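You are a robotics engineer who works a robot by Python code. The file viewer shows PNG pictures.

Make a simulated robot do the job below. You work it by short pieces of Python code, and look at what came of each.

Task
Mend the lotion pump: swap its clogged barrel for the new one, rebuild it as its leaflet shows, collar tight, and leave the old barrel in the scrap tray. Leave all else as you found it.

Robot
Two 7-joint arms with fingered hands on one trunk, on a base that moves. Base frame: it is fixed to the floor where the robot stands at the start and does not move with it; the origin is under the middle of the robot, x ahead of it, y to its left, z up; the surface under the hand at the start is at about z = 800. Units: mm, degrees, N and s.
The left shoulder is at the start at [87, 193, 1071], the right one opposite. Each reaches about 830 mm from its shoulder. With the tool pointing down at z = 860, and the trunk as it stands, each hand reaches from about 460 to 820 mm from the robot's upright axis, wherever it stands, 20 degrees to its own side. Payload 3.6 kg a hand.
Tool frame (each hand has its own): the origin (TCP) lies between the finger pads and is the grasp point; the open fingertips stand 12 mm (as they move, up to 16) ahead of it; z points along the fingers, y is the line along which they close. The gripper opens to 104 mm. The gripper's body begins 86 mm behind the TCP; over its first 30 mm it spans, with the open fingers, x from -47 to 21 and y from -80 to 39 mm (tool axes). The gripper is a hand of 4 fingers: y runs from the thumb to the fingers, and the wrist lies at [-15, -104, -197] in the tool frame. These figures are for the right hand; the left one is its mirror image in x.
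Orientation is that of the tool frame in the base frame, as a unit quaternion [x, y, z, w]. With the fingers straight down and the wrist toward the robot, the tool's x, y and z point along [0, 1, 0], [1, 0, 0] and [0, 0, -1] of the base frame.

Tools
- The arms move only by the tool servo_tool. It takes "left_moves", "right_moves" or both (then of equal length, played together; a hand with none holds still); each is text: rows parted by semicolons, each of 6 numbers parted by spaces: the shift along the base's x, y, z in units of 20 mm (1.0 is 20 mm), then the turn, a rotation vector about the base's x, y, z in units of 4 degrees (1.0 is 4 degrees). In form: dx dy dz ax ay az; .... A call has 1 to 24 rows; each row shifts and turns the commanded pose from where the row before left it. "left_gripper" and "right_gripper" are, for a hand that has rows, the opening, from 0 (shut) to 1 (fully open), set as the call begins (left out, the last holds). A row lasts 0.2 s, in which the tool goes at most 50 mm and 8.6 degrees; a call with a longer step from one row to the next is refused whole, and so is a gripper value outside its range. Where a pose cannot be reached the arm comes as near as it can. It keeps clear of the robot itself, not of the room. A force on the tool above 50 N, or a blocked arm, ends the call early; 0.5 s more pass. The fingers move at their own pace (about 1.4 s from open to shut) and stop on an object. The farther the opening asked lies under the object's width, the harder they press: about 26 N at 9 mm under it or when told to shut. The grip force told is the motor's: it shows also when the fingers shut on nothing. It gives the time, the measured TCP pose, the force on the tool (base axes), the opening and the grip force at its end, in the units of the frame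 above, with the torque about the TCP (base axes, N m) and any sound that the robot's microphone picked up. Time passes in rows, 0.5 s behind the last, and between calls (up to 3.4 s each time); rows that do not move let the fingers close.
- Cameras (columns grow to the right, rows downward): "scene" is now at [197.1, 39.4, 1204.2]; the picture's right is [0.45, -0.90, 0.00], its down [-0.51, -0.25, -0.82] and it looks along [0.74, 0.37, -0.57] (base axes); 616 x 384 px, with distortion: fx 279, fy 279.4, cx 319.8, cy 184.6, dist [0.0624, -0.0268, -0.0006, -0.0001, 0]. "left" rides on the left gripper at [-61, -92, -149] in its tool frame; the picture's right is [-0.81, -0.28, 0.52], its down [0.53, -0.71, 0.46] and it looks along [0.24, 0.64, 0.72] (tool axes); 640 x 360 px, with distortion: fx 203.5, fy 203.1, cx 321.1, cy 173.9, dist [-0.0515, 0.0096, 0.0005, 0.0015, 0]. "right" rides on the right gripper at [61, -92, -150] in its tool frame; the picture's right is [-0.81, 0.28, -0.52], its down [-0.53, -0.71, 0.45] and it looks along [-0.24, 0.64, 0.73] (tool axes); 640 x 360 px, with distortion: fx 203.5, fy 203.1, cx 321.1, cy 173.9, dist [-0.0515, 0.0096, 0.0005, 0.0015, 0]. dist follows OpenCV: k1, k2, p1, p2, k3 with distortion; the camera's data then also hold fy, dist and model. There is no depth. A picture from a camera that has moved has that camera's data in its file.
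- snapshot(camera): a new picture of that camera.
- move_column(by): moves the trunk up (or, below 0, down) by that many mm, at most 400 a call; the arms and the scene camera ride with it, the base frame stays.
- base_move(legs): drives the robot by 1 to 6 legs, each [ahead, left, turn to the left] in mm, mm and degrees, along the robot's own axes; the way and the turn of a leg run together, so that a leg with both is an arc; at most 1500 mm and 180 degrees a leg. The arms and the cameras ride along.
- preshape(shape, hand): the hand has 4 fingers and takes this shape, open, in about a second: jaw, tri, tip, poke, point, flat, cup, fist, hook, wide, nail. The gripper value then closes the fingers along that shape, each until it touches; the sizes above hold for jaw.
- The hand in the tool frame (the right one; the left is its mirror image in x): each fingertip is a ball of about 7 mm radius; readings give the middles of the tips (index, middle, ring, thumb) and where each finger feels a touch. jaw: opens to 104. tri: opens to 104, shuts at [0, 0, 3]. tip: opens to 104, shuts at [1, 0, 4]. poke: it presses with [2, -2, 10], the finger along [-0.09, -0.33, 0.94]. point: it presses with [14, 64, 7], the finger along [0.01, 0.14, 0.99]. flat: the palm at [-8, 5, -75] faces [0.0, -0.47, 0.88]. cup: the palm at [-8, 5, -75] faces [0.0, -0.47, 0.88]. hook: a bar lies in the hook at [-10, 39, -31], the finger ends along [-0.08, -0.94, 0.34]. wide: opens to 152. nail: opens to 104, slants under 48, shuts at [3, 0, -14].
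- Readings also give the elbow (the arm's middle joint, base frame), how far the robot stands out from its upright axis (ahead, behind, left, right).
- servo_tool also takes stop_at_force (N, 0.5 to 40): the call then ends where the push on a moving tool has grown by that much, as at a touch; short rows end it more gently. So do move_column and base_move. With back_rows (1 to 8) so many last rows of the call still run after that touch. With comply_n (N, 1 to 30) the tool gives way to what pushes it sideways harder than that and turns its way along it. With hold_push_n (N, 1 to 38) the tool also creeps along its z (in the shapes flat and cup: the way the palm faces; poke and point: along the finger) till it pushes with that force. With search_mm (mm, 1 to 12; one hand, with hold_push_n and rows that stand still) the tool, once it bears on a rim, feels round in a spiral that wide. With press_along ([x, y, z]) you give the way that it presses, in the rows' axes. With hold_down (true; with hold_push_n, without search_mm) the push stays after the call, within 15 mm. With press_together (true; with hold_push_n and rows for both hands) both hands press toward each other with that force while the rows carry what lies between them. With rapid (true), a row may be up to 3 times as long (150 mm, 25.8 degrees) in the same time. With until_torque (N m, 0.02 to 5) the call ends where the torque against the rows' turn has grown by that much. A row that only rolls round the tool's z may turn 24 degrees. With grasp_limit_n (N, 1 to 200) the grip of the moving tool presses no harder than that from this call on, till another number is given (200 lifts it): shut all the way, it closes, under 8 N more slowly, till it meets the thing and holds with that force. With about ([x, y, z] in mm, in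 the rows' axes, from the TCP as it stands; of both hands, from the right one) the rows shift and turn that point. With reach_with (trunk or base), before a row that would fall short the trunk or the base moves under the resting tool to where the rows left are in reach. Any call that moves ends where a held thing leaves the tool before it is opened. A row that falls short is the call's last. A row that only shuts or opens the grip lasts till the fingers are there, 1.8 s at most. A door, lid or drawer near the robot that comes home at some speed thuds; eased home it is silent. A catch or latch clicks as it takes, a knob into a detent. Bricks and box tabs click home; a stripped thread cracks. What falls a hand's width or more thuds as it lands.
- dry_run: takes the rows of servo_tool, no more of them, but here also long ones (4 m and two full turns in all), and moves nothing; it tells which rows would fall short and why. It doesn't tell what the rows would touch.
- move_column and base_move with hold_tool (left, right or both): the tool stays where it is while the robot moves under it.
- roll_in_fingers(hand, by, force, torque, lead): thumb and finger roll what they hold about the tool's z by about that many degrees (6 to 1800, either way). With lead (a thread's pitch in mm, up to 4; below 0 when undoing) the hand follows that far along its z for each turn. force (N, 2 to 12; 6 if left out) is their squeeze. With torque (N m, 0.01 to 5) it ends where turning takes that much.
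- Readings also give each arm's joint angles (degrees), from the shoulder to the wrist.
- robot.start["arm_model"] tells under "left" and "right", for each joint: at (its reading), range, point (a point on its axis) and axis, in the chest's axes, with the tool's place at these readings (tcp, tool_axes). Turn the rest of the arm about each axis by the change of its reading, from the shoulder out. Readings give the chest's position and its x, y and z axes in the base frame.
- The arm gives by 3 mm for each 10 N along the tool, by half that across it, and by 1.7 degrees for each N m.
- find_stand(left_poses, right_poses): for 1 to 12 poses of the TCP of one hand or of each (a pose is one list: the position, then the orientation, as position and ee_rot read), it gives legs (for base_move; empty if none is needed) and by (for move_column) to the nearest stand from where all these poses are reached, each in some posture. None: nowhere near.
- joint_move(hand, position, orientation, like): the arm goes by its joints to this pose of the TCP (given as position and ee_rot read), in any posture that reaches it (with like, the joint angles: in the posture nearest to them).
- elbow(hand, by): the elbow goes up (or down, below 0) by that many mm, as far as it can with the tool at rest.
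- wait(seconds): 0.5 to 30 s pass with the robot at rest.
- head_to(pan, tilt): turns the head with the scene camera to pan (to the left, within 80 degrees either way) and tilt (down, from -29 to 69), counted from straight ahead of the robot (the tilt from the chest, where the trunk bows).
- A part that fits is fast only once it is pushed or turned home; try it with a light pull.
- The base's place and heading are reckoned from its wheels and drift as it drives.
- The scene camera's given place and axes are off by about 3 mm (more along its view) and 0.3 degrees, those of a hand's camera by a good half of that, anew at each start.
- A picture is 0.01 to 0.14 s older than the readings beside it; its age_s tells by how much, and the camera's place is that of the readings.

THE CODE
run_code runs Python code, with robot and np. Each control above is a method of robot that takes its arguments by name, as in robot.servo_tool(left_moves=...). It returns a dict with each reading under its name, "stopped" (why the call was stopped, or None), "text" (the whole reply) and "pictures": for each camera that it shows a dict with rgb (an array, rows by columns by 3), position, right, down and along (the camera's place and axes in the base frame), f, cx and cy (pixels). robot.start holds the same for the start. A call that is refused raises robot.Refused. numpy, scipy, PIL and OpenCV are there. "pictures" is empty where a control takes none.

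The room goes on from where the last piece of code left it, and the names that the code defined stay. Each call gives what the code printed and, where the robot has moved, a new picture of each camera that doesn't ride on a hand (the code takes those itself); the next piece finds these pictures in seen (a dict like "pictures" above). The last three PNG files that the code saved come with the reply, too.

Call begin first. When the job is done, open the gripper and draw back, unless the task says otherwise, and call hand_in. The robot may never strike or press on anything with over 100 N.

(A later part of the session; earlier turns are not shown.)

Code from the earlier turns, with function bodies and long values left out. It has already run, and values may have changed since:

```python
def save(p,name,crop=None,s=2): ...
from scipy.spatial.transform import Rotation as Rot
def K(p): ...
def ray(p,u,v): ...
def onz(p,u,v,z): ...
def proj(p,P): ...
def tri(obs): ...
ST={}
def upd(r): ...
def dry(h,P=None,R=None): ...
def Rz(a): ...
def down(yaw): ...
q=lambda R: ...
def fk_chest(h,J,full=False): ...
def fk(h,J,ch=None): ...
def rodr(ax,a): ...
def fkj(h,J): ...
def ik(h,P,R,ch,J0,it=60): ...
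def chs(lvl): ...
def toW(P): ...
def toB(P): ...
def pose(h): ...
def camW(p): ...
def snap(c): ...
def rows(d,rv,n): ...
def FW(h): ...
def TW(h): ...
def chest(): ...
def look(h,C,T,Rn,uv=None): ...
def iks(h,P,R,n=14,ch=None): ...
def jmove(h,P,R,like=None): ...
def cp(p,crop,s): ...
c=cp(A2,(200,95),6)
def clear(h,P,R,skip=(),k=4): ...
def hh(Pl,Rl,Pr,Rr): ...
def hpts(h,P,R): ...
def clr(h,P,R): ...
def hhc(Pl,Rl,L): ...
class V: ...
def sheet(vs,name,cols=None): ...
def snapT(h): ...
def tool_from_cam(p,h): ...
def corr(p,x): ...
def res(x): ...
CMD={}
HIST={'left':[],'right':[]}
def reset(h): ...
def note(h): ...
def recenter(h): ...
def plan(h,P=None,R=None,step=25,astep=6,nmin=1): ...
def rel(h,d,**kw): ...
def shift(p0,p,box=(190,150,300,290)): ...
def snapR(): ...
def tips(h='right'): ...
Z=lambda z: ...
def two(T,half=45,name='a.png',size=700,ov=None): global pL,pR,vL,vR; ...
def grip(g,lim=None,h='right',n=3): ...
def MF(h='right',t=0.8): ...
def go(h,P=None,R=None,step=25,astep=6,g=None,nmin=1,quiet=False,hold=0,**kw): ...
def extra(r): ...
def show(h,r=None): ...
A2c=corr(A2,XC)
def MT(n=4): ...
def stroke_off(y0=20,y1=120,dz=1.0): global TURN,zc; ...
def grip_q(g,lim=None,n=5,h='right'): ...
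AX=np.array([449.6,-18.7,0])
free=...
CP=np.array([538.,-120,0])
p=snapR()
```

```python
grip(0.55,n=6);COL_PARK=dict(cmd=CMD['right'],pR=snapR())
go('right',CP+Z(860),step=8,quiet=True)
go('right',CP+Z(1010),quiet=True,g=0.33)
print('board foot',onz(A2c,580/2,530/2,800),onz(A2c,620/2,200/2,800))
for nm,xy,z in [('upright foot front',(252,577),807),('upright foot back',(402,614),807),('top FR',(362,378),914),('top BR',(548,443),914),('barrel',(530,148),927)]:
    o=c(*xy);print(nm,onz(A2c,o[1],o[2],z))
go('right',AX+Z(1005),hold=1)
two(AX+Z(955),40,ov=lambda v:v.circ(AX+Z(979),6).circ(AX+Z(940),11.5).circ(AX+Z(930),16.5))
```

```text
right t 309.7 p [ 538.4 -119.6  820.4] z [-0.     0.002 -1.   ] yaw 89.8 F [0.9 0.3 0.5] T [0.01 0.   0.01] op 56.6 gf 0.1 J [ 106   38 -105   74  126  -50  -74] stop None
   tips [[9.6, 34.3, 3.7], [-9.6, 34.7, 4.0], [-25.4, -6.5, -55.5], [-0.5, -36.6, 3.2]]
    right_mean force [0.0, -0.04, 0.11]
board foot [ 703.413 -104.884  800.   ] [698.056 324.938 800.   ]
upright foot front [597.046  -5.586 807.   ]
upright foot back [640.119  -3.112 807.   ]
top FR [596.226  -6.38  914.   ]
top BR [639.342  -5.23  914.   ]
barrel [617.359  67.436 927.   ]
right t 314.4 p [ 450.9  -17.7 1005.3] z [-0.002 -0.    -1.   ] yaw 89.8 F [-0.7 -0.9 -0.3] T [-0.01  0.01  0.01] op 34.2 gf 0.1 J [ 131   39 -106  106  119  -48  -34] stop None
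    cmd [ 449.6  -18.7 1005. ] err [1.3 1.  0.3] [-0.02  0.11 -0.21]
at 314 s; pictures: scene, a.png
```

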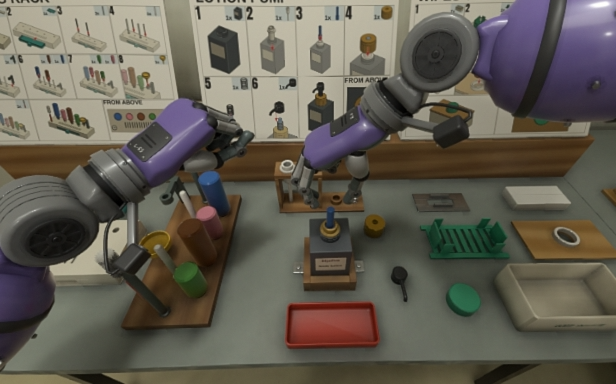

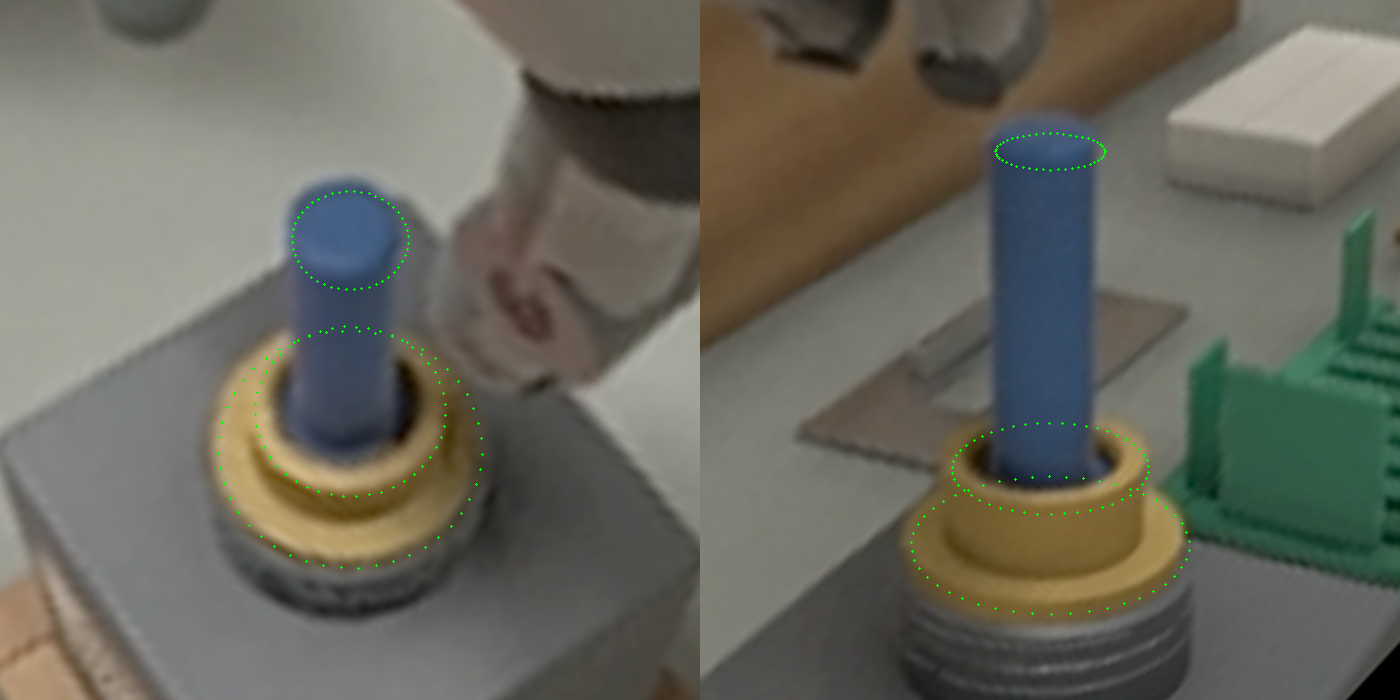

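```python
AX=np.array([449.4,-18.5,0])
go('right',AX+Z(973),step=6,stop_at_force=4,hold=1)
grip(0,8,n=8);print(MF())
two(AX+Z(955),40,name='b.png');PIS_IN=dict(pR=pR,pL=pL,cmd=CMD['right'],tips=ST['right_fingertips'])
go('right',AX+Z(981),step=2,hold=2);print(MF())
two(AX+Z(955),40)
```

```text
right t 316.1 p [448.5 -18.1 972.9] z [-0.002  0.002 -1.   ] yaw 89.8 F [-0.2 -0.1  0.3] T [-0.01 -0.01  0.  ] op 34.2 gf 0.1 J [ 128   39 -108  107  116  -45  -35] stop None
    cmd [449.4 -18.5 973. ] err [-0.9  0.4 -0.1] [ 0.09  0.13 -0.21]
right t 319.0 p [448.6 -18.2 972.9] z [-0.002  0.002 -1.   ] yaw 89.8 F [-0.1  0.7 -0.1] T [ 0.01 -0.02  0.04] op 2.7 gf 5.7 J [ 128   39 -108  107  116  -45  -35] stop None
   tips [[10.0, 9.5, 4.1], [-8.7, 8.0, 3.8], [-25.4, -5.3, -64.4], [0.3, -9.0, 2.4]]
    right_mean force [-0.06, 0.04, 0.12]
    right_touch [[5.3, 6.0, 3.6], [-4.0, 6.4, 3.2], None, [-0.5, -3.0, 3.2]]
[-0.03 -0.05 -0.1 ]
right t 321.1 p [450.6 -19.4 980.2] z [-0.002  0.002 -1.   ] yaw 89.8 F [-0.1 -0.   0.3] T [-0.01  0.01  0.02] op 4.1 gf 6.2 J [ 128   39 -107  107  116  -46  -34] stop None
    cmd [449.4 -18.5 981. ] err [ 1.2 -0.9 -0.8] [ 0.09  0.13 -0.21]
[0.05 0.03 0.15]
at 322 s; pictures: scene, b.png, a.png
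```

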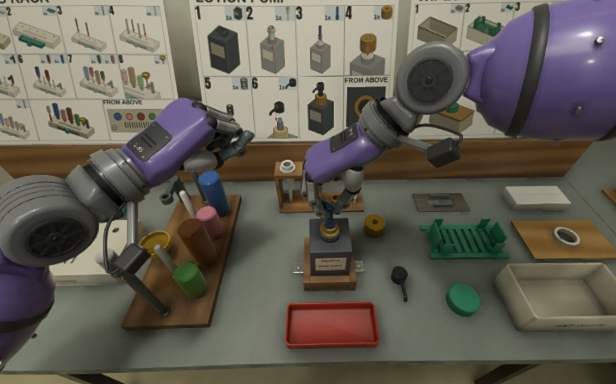

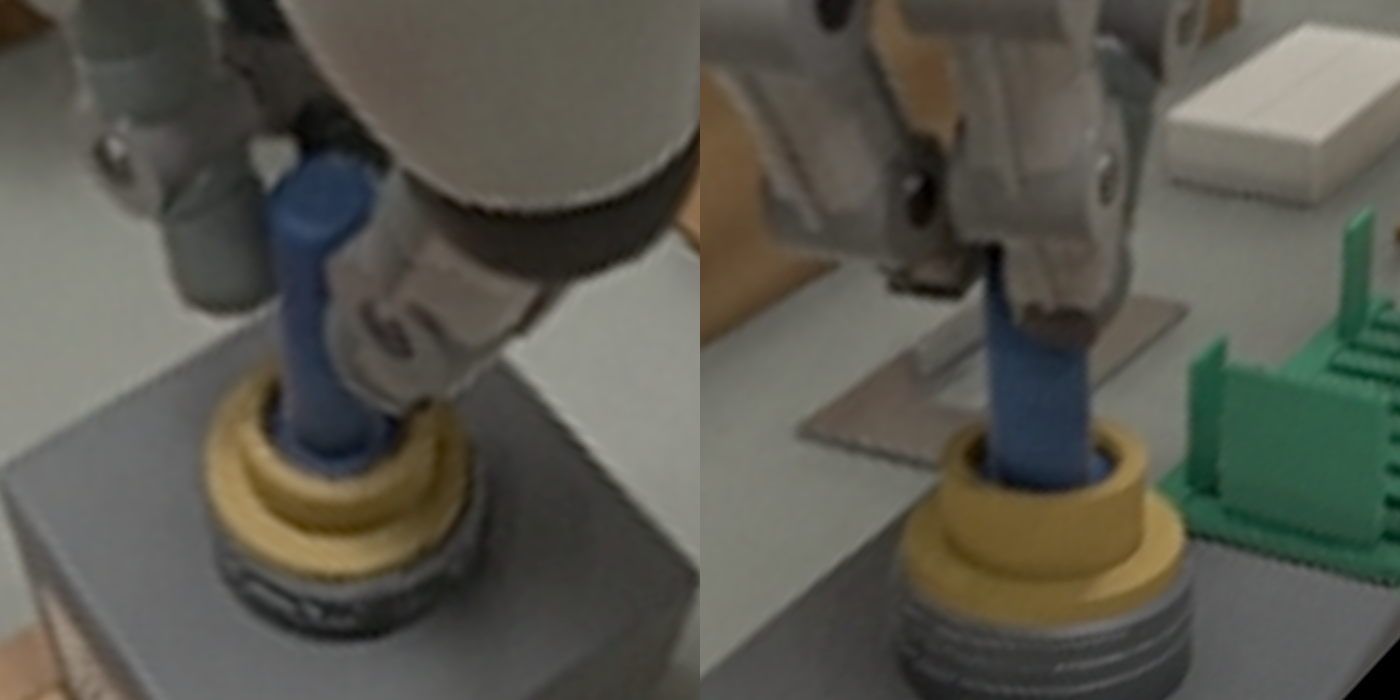

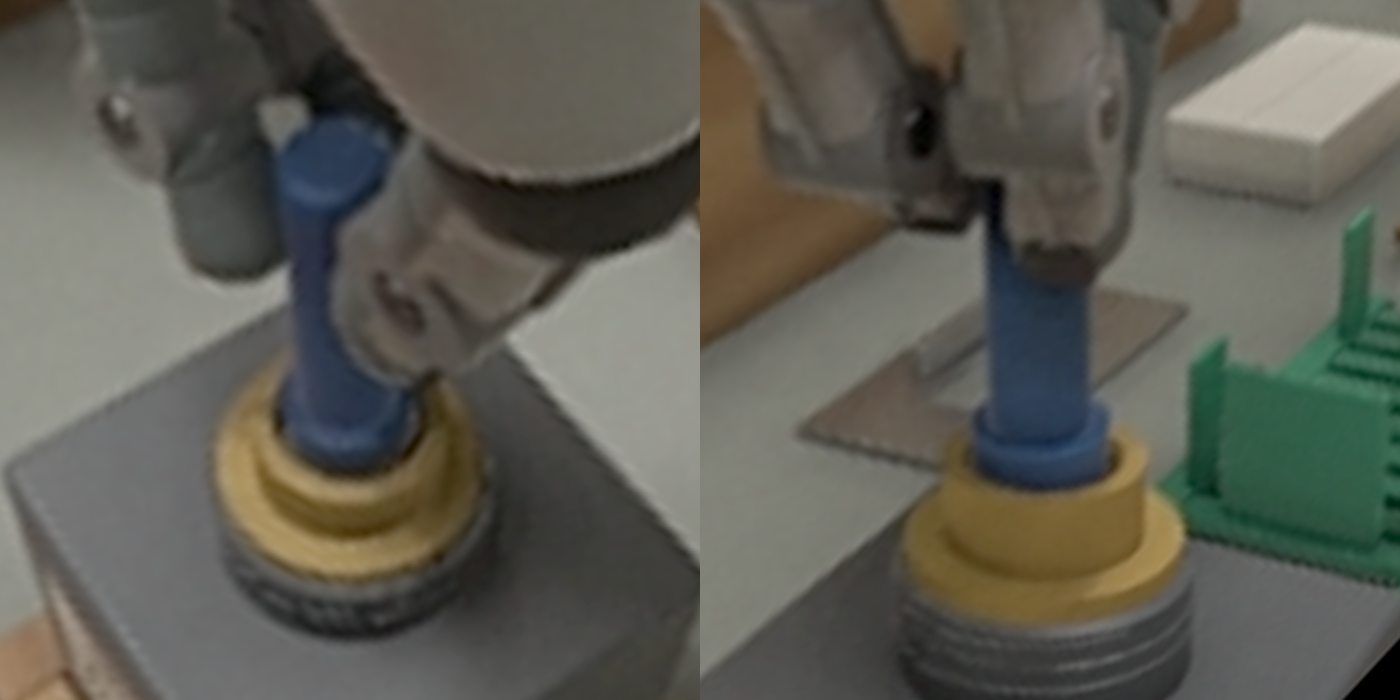

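```python
go('right',AX+Z(1003),step=3,hold=2);print(MF(),ST['right_fingertips'])
two(AX+Z(965),45);PIS_OFF=dict(pR=pR,pL=pL,cmd=CMD['right'],tips=ST['right_fingertips'])
```

```text
right t 324.0 p [ 451.1  -17.8 1002.2] z [-0.002  0.002 -1.   ] yaw 89.8 F [-1.1 -0.3  0.1] T [0.01 0.03 0.  ] op 4.1 gf 5.4 J [ 132   39 -107  107  119  -47  -34] stop None
    cmd [ 449.4  -18.5 1003. ] err [ 1.7  0.7 -0.8] [ 0.09  0.13 -0.21]
[ 0.04 -0.18  0.01] [[9.3, 10.4, 4.3], [-9.7, 6.2, 3.0], [-25.4, -3.7, -64.6], [1.3, -8.5, 3.1]]
at 325 s; pictures: scene, a.png
```

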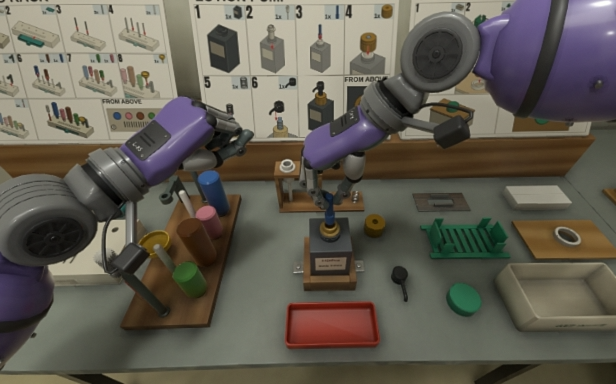

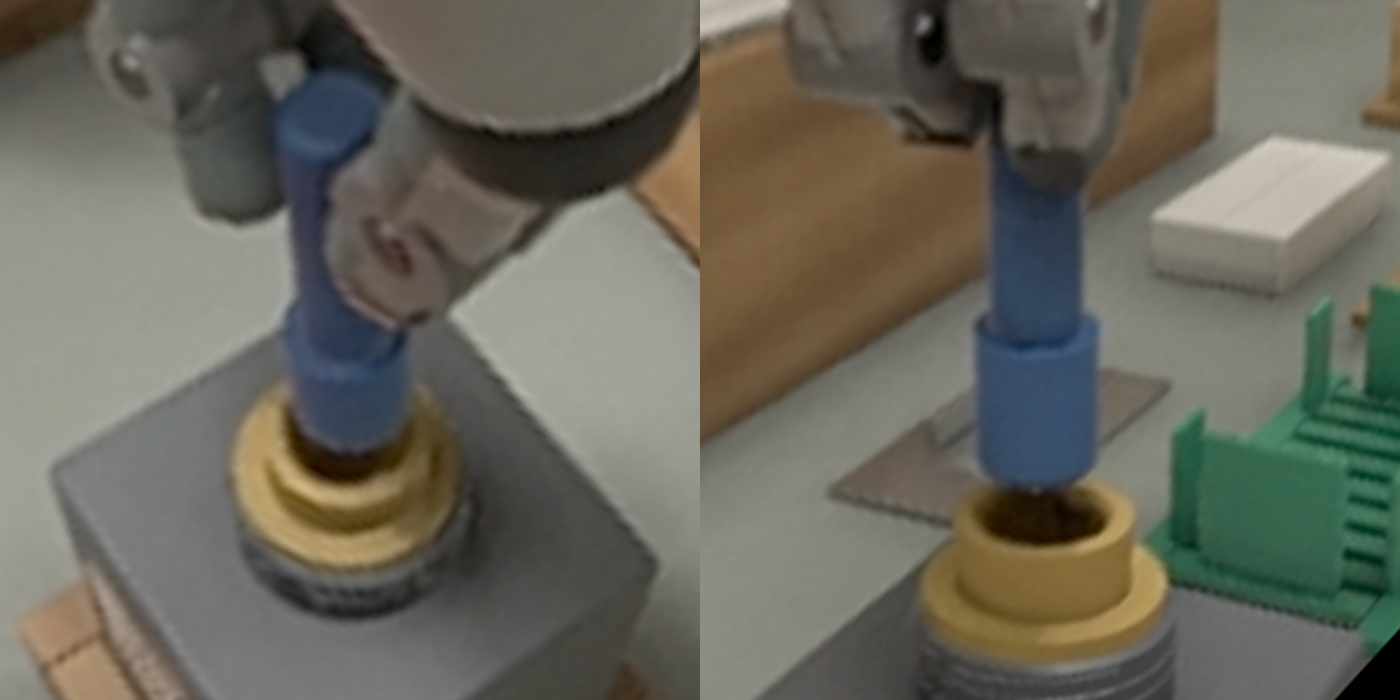

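```python
def inhand(X,p): return p['R'].inv().apply(np.array(X)-p['P'])
Xb,e=tri([vR.obs(351,410),vL.obs(337,466)]);print('foot',Xb,e,inhand(Xb,pR))
Xs,e=tri([vR.obs(347,332),vL.obs(337,329)]);print('shoulder',Xs,e,inhand(Xs,pR))
print('top',inhand(vR.onz(329,110,1010),pR))
Xo,e=tri([vR.obs(350,444),vL.obs(343,516)]);print('barrel mouth',Xo,e)
RING=np.array([619.8,-40.8,0])
for z in (1030,865):print([np.round(x) for x in ik('right',RING+Z(z),down(0),chest(),[110,41,-80,100,50,-70,70])])
go('right',AX+Z(1020),step=10,quiet=True)
go('right',[560,-60,1020],down(45),step=15,astep=5,quiet=True)
go('right',RING+[0,-6,1000],down(0),step=15,astep=5,hold=1)
go('right',RING+[0,-6,925],step=10,hold=1)
two(RING+Z(870),80)
```

```text
foot [450.365 -18.028 948.091] [0.7, 0.7] [-0.064 -0.721 54.662]
shoulder [450.094 -17.262 967.967] [0.5, 0.5] [ 0.207  0.055 34.787]
top [ 0.871  2.91  -7.245]
barrel mouth [449.75  -18.947 940.335] [0.9, 0.9]
[array([117.,  25., -83.,  88.,  57., -80.,  64.]), np.float64(0.0), np.float64(35.0)]
[array([ 93.,  23., -78.,  84.,  36., -72.,  64.]), np.float64(0.0), np.float64(43.0)]
right t 330.1 p [ 619.   -47.3 1000.1] z [-0.002 -0.006 -1.   ] yaw -0.4 F [ 0.3  0.2 -0.6] T [-0.   -0.02 -0.02] op 2.3 gf 5.8 J [ 141   20 -122   89   76  -54   78] stop None
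    cmd [ 619.8  -46.8 1000. ] err [-0.8 -0.5  0.1] [-0.35  0.11 -0.38]
right t 332.1 p [620.6 -47.3 926.4] z [-0.002 -0.006 -1.   ] yaw -0.1 F [-0.1 -0.1  0. ] T [ 0.02 -0.02  0.  ] op 2.1 gf 5.0 J [ 132   19 -124   88   65  -51   84] stop None
    cmd [619.8 -46.8 925. ] err [ 0.8 -0.5  1.4] [-0.35  0.11 -0.06]
at 332 s; pictures: scene, a.png
```

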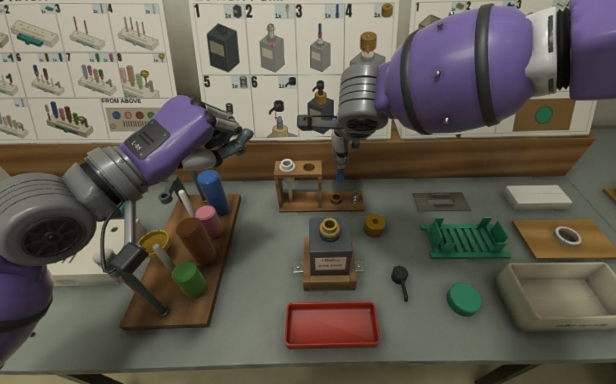

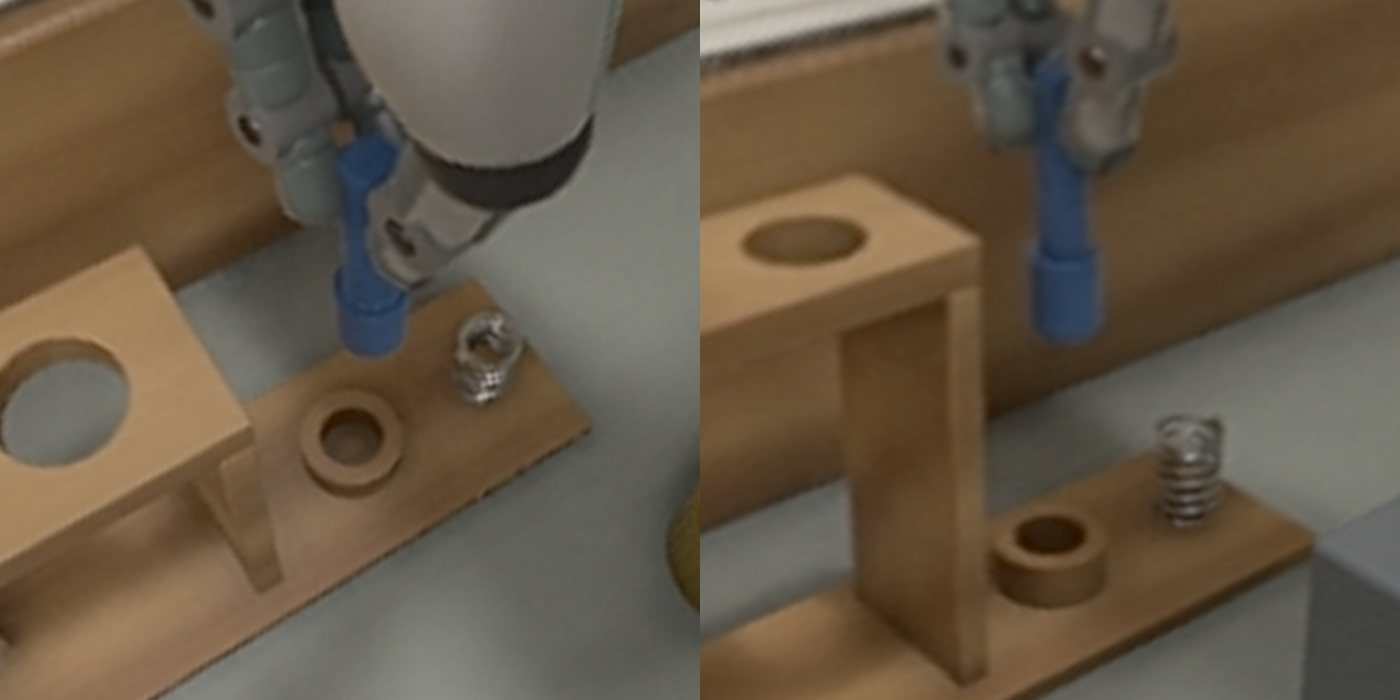

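```python
def plumb(a,yaw):
    R=down(yaw);w=R.apply(np.array(a,float)/np.linalg.norm(a));ax=np.cross(w,[0,0,-1])
    return Rot.from_rotvec(ax/max(np.linalg.norm(ax),1e-9)*np.arccos(np.clip(-w[2],-1,1)))*R
def place(f,a,P,yaw):
    R=plumb(a,yaw);return np.array(P,float)-R.apply(f),R
print('ring seen',vR.onz(352,435,819),vL.onz(351,535,819))
f_p=np.array([0,-0.9,55.]);a_p=[-0.012,-0.06,1]
go('right',*place(f_p,a_p,RING+Z(860),0),step=8,quiet=True)
go('right',*place(f_p,a_p,RING+Z(825),0),step=6,hold=2,stop_at_force=4)
def foot(f): return CMD['right'][0]+CMD['right'][1].apply(f)
two(RING+Z(830),35,ov=lambda v:v.circ(RING+Z(819),8.7).circ(foot(f_p),7.8,(255,0,0)))
sc=snap('scene');sheet([V(sc,RING+Z(850),60).circ(RING+Z(819),8.7),V(pL,RING+Z(880),80)],'b.png')
```

```text
ring seen [619.626 -41.335 819.   ] [620.122 -41.358 819.   ]
right t 334.8 p [617.3 -39.4 879.7] z [ 0.06   0.009 -0.998] yaw -0.2 F [ 0.1 -0.5 -0.3] T [-0.   -0.02  0.02] op 2.1 gf 5.7 J [ 126   18 -125   89   52  -50   95] stop None
    cmd [617.4 -41.5 880. ] err [-0.1  2.1 -0.3] [-0.19 -0.02 -0.16]
at 335 s; pictures: scene, a.png, b.png
```

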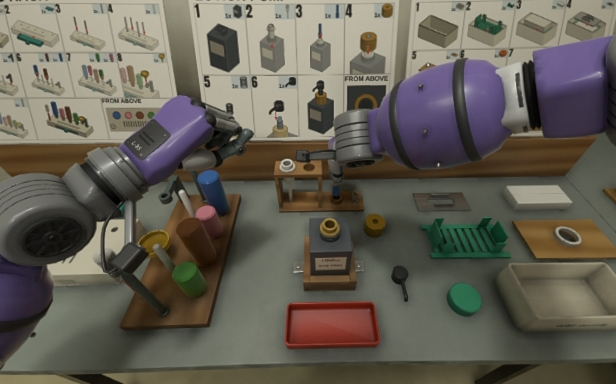

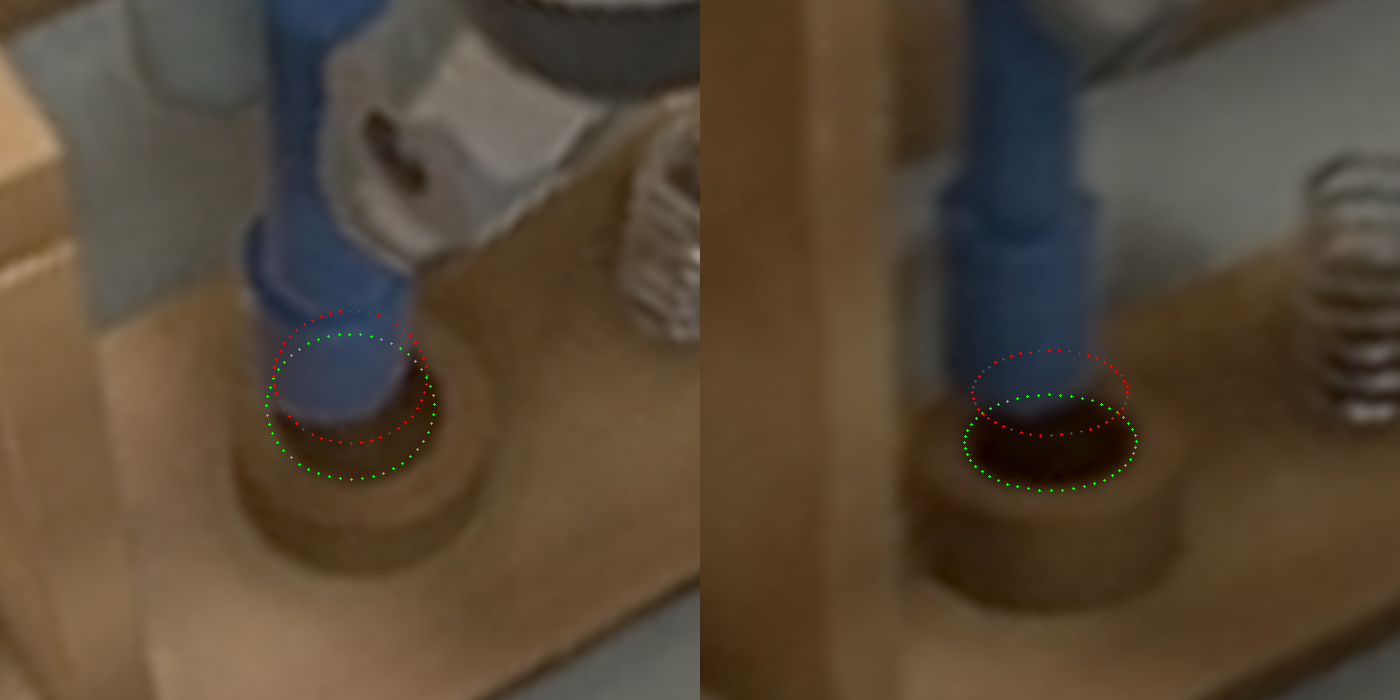

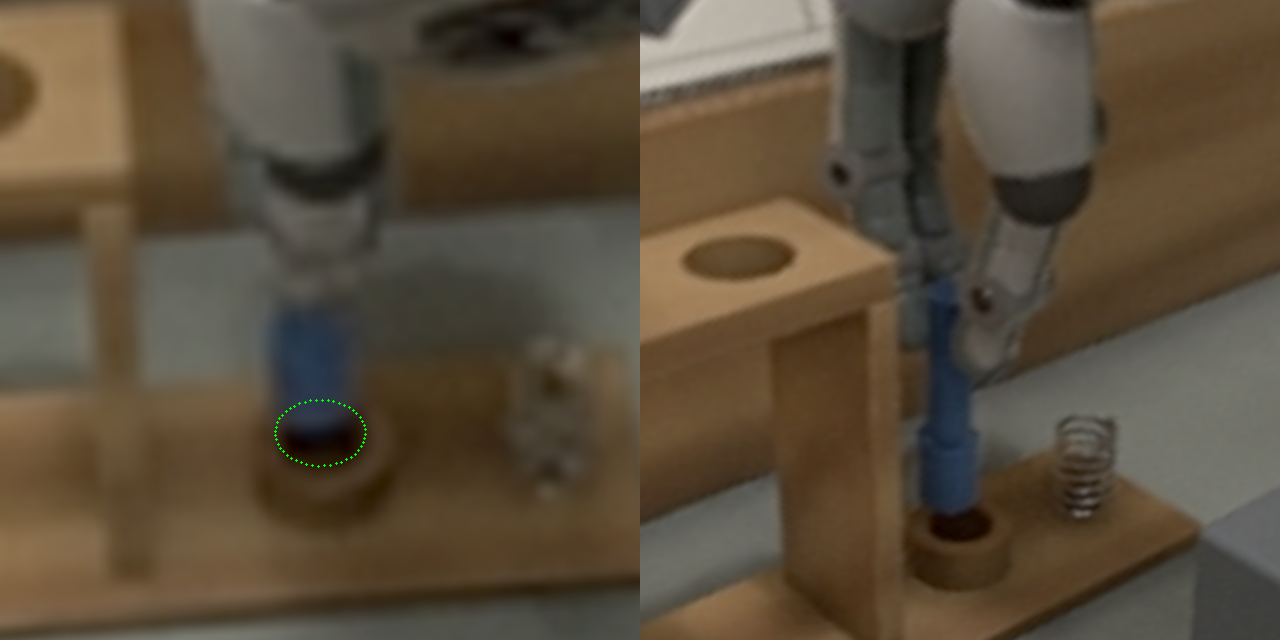

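```python
rel('right',[-2.7,-1.8,-2],step=1.5,hold=2)
two(RING+Z(825),25,ov=lambda v:v.circ(RING+Z(819),8.7))
```

```text
right t 335.9 p [615.4 -42.4 879.5] z [ 0.06   0.009 -0.998] yaw -0.2 F [-0.3 -0.2  0.8] T [-0.02 -0.02  0.  ] op 2.1 gf 5.7 J [ 126   19 -125   90   51  -51   95] stop None
    cmd [614.7 -43.3 878. ] err [0.7 0.8 1.5] [-0.19 -0.02 -0.16]
at 336 s; pictures: scene, a.png
```

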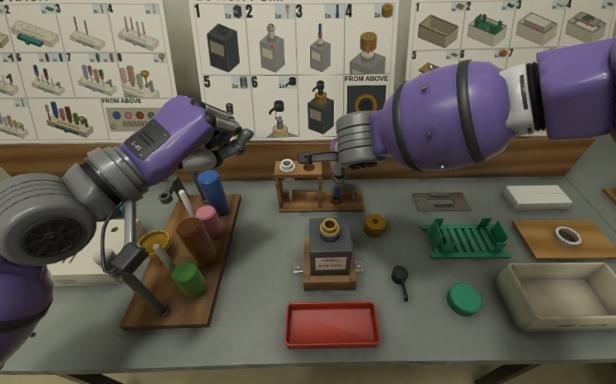

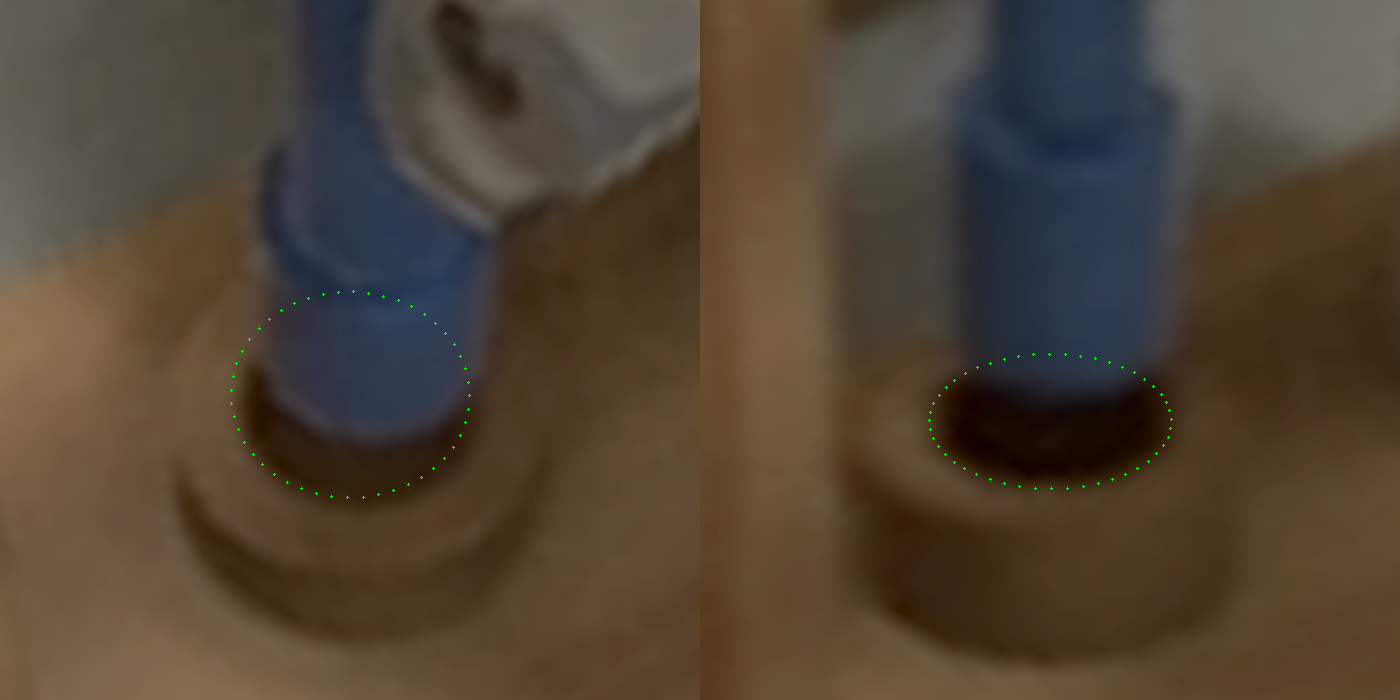

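```python
rel('right',[-0.1,0.8,-2],step=1.5,quiet=True)
rel('right',[0,0,-17],step=1.2,stop_at_force=2);print(MF())
two(RING+Z(835),40,ov=lambda v:v.circ(RING+Z(819),8.7))
```

```text
right t 339.9 p [615.1 -41.1 861. ] z [ 0.061  0.01  -0.998] yaw -0.2 F [-0.3 -0.4  0. ] T [ 0.   -0.01 -0.02] op 4.2 gf 5.9 J [ 123   18 -125   88   48  -50   96] stop None
    cmd [614.6 -42.5 859. ] err [0.5 1.4 2. ] [-0.1  -0.08 -0.16]
[ 0.08 -0.09  0.38]
at 341 s; pictures: scene, a.png
```

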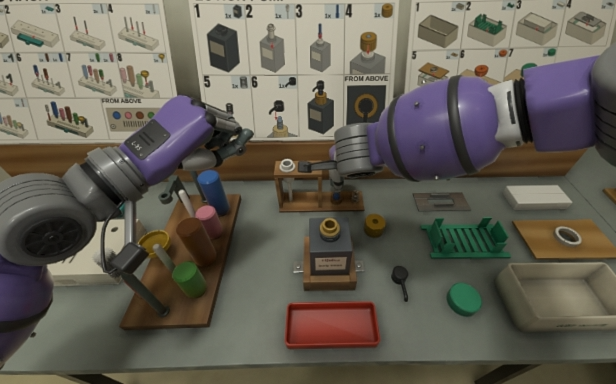

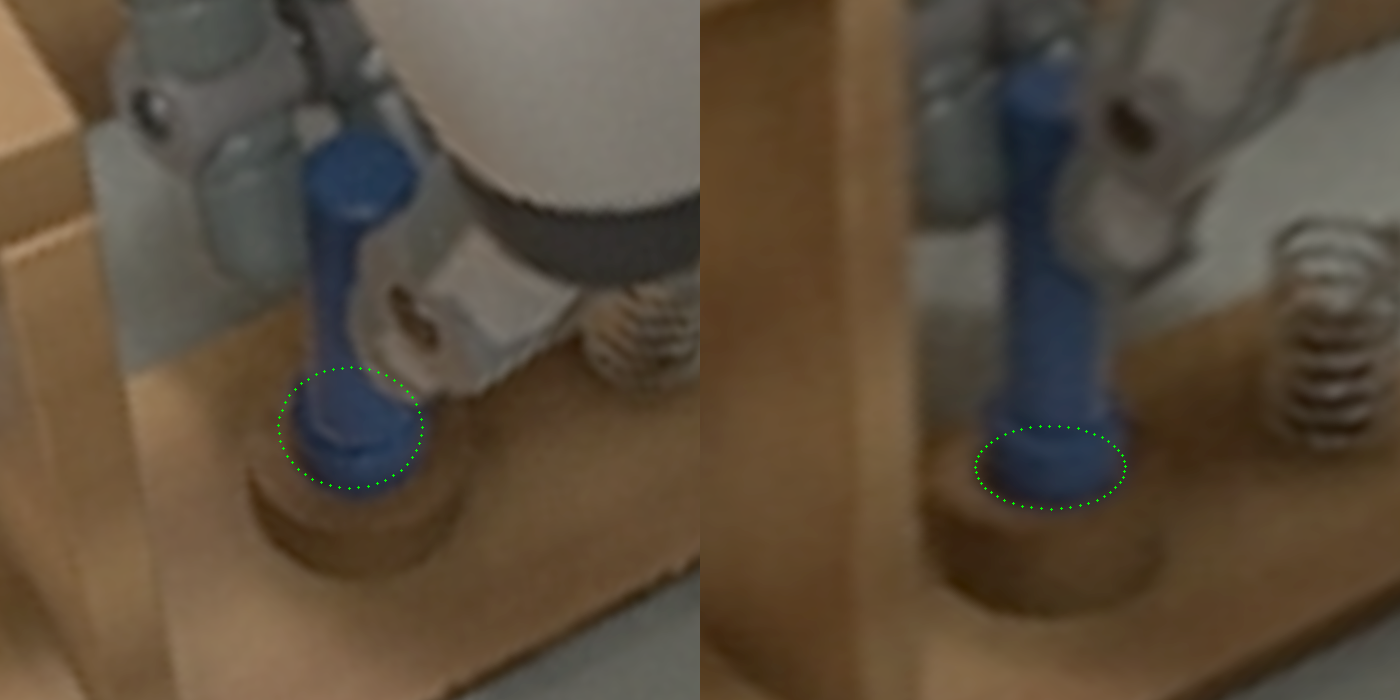

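```python
rel('right',[0,0,-1],quiet=True,hold=2);print(MF())
PIS_PARK=dict(cmd=CMD['right'],tips=ST['right_fingertips'],pR=snapR())
grip(0.27,n=6)
rel('right',[0,0,35],step=5,hold=1,stop_at_force=4)
two(RING+Z(845),40,name='b.png',ov=lambda v:v.circ(RING+Z(819),8.7));PIS_PARK['pR2']=pR;PIS_PARK['pL2']=pL
go('right',RING+[-5,-4,985],step=15,quiet=True)
NB=np.array([618.,67,0])
go('right',[600,10,985],down(35),hold=1)
two(NB+Z(920),35,ov=lambda v:v.circ(NB+Z(927),11.5).circ(NB+Z(917),16.5))
NBV=[pR,pL]
```

```text
[ 0.46 -0.18  1.69]
right t 344.5 p [615.9 -42.  859.8] z [ 0.061  0.01  -0.998] yaw -0.2 F [0.3 0.6 0.2] T [ 0.02 -0.03 -0.01] op 27.5 gf 0.1 J [ 123   18 -125   88   48  -50   96] stop None
   tips [[8.8, 21.6, 3.7], [-9.0, 21.4, 4.3], [-24.9, -6.2, -54.8], [-0.6, -22.8, 3.5]]
    right_mean force [0.02, 0.0, 0.6]
right t 346.4 p [615.4 -40.3 894.1] z [ 0.057  0.011 -0.998] yaw -0.2 F [-0.4 -1.  -0.2] T [-0.01 -0.01  0.  ] op 27.5 gf 0.0 J [ 127   19 -124   90   53  -51   94] stop None
    cmd [614.6 -42.5 893. ] err [0.8 2.1 1.1] [-0.06  0.17 -0.16]
right t 350.0 p [601.5  11.1 987.4] z [ 0.005  0.003 -1.   ] yaw 34.7 F [-0.2 -1.  -0.3] T [0.02 0.01 0.03] op 27.9 gf 0.0 J [ 134   21 -116   87   85  -39   38] stop None
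    cmd [600.  10. 985.] err [1.5 1.1 2.4] [ 0.15 -0.29 -0.25]
at 350 s; pictures: scene, b.png, a.png
```

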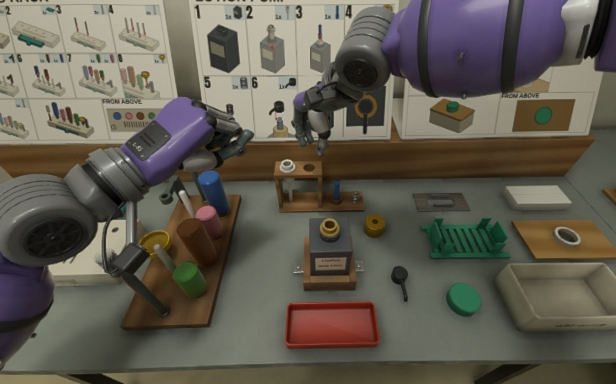

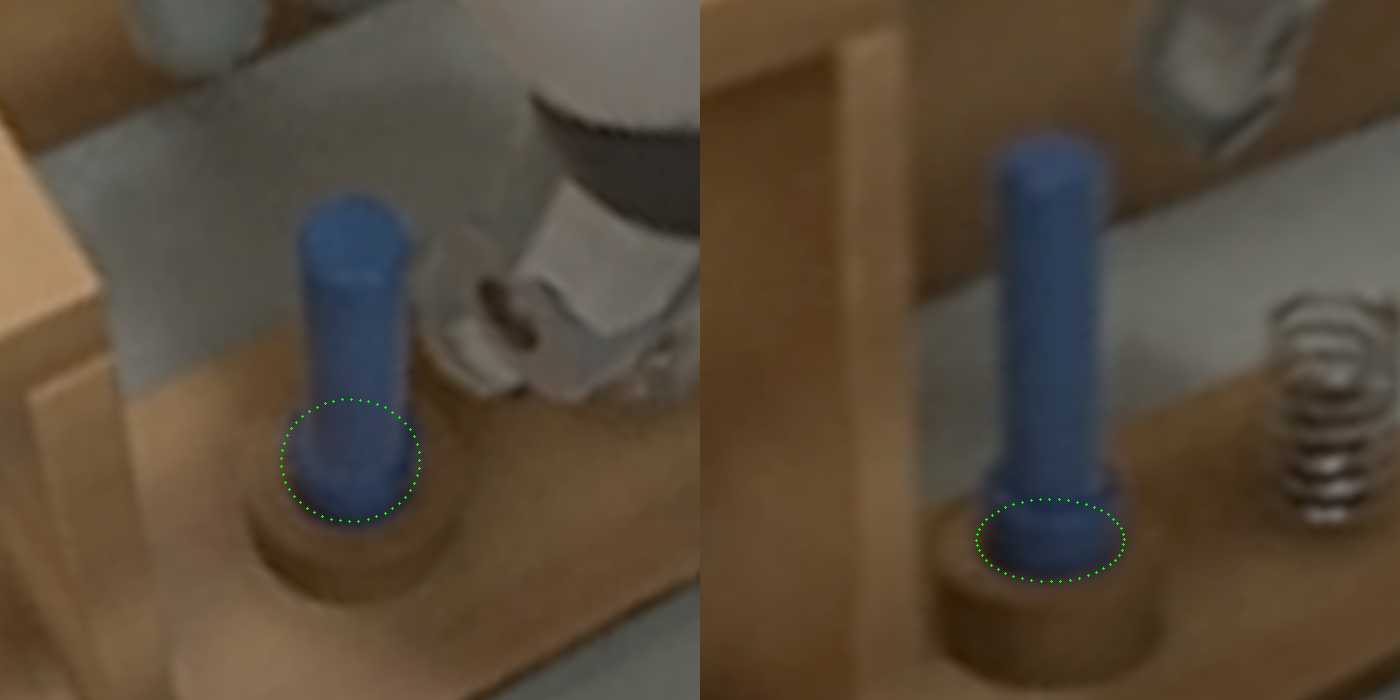

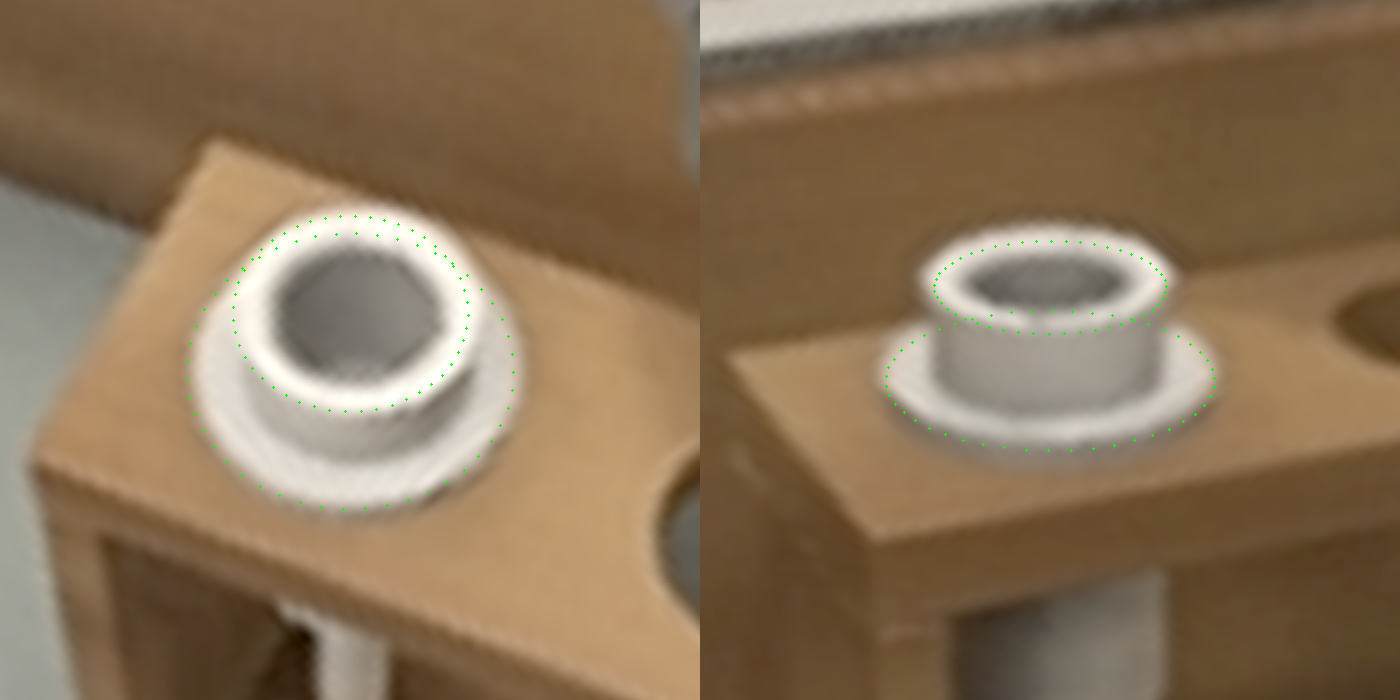

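```python
print(tri([vR.obs(358,311),vL.obs(346,281)]))
NB=np.array([618.7,66.5,0])
AX=np.array([449.5,-18.6,0])
go('right',[540,-30,990],down(65),g=0.36,quiet=True)
go('right',AX+Z(975),down(90),quiet=True,hold=1)
go('right',AX+Z(941),step=5,stop_at_force=3,hold=1)
two(AX+Z(938),35,name='b.png',ov=lambda v:v.dot(tips()[1]))
grip(0,8,n=8);print(MF())
two(AX+Z(938),35,ov=lambda v:v.dot(tips()[1]))
```

```text
(array([618.772,  66.705, 926.891]), [0.5, 0.5])
right t 354.9 p [449.9 -17.6 940.6] z [ 0.002  0.    -1.   ] yaw 89.9 F [0.2 0.5 0. ] T [-0.01 -0.03 -0.02] op 36.6 gf 0.1 J [ 123   39 -106  107  111  -44  -33] stop None
    cmd [449.5 -18.6 941. ] err [ 0.4  1.  -0.4] [ 0.02 -0.11 -0.1 ]
right t 357.3 p [449.8 -17.  941.2] z [ 0.002  0.002 -1.   ] yaw 89.9 F [ 1.5 -0.4  2.6] T [ 0.01 -0.02  0.03] op 16.8 gf 8.0 J [ 123   39 -106  107  111  -44  -33] stop None
   tips [[9.1, 13.0, 4.0], [-8.6, 15.3, 4.4], [-24.9, -6.5, -63.9], [-0.7, -19.0, 3.5]]
    right_mean force [0.47, 0.23, 1.41]
    right_touch [[8.0, 10.1, 6.7], [-5.6, 14.0, 11.3], None, [0.1, -14.4, 4.4]]
[0.35 0.27 2.  ]
at 358 s; pictures: scene, b.png, a.png
```

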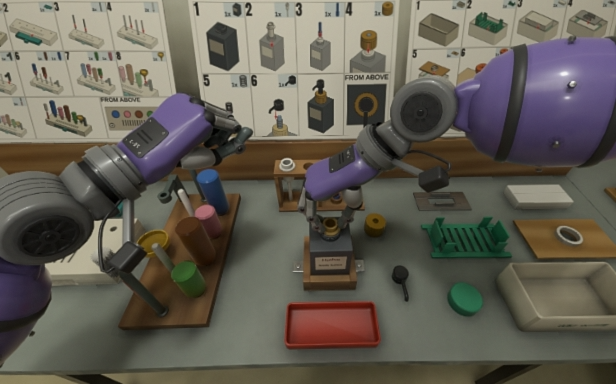

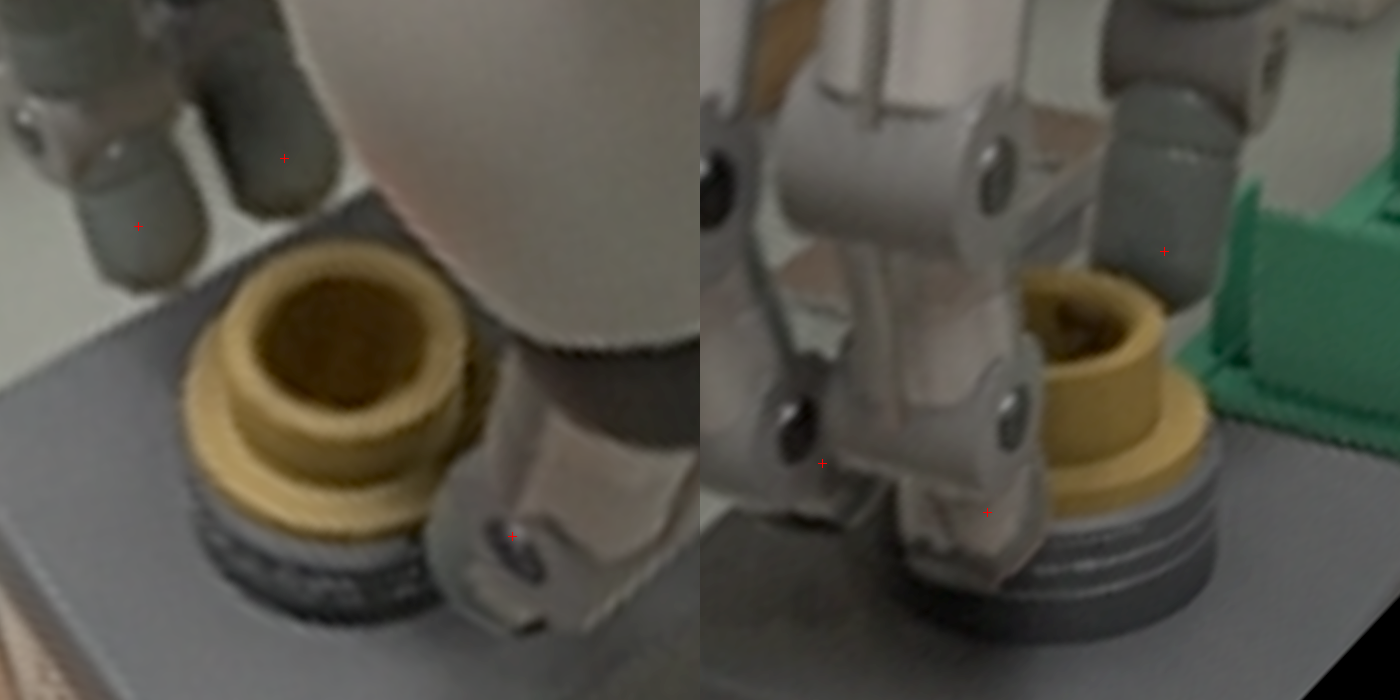

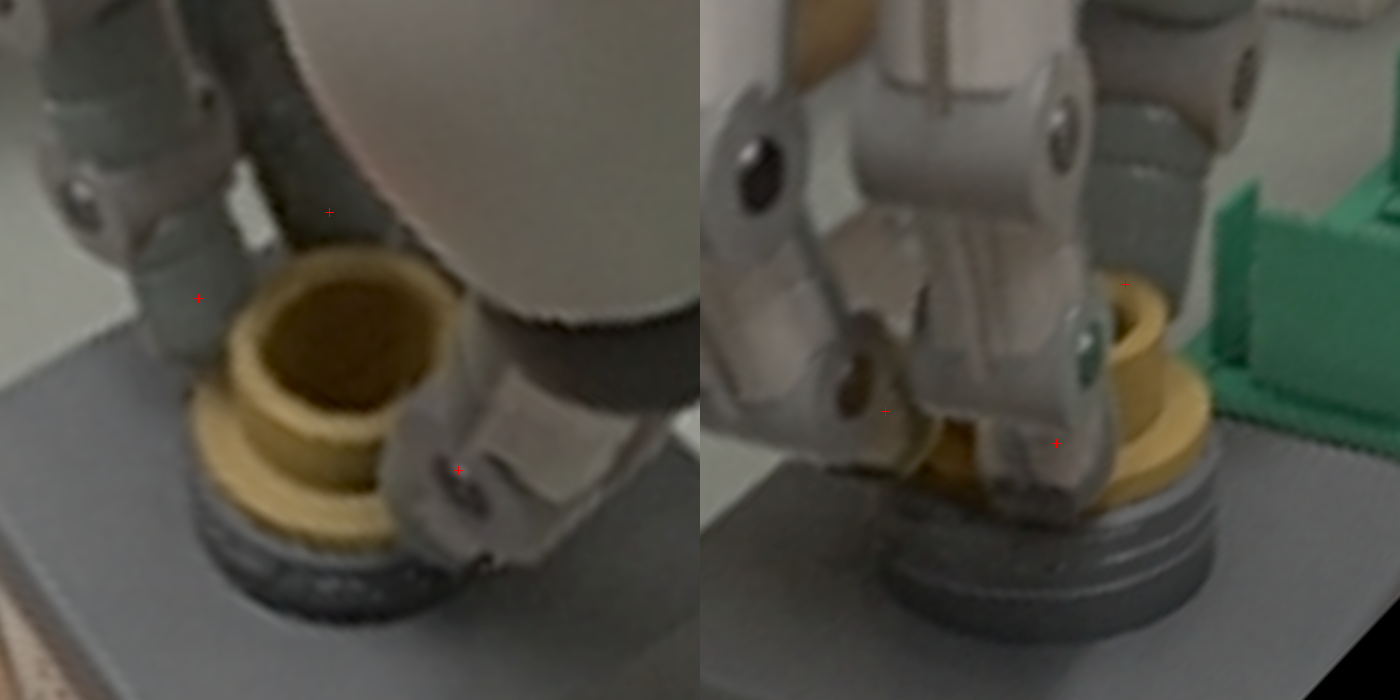

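```python
grip_q(0.3);rel('right',[0,-0.7,1.0],quiet=True,hold=1)
grip(0,8,n=8);print(MF())
rel('right',[0,0,10],step=2,hold=2);print(MF(),ST['right_fingertips'],ST.get('right_touch'))
two(AX+Z(945),35)
```

```text
right t 363.0 p [450.3 -18.3 942.9] z [ 0.002  0.    -1.   ] yaw 89.9 F [ 0.  -0.1  0.5] T [-0.01  0.02 -0.03] op 16.3 gf 7.7 J [ 123   39 -106  107  111  -44  -33] stop None
   tips [[9.2, 15.2, 4.0], [-8.7, 13.6, 3.0], [-24.9, -3.6, -66.0], [-0.1, -17.7, 2.7]]
    right_mean force [0.0, 0.05, 0.05]
    right_touch [[7.2, 9.6, 3.9], [-6.6, 10.3, 2.8], None, [-1.3, -11.2, 2.8]]
[-0.27  0.12  0.18]
right t 365.3 p [449.5 -17.7 953.1] z [ 0.002  0.002 -1.   ] yaw 89.9 F [-0.5  0.   0. ] T [-0.01 -0.03 -0.04] op 15.7 gf 8.1 J [ 124   40 -105  107  112  -45  -33] stop None
    cmd [449.5 -19.3 952. ] err [-0.   1.6  1.1] [ 0.13 -0.09 -0.1 ]
[-0.01  0.25 -0.01] [[9.6, 13.7, 4.7], [-8.4, 13.8, 3.2], [-24.9, -3.6, -66.0], [-0.7, -17.6, 3.1]] [[6.6, 9.3, 3.6], [-5.6, 9.8, 3.2], None, [-1.6, -11.9, 2.8]]
at 366 s; pictures: scene, a.png
```

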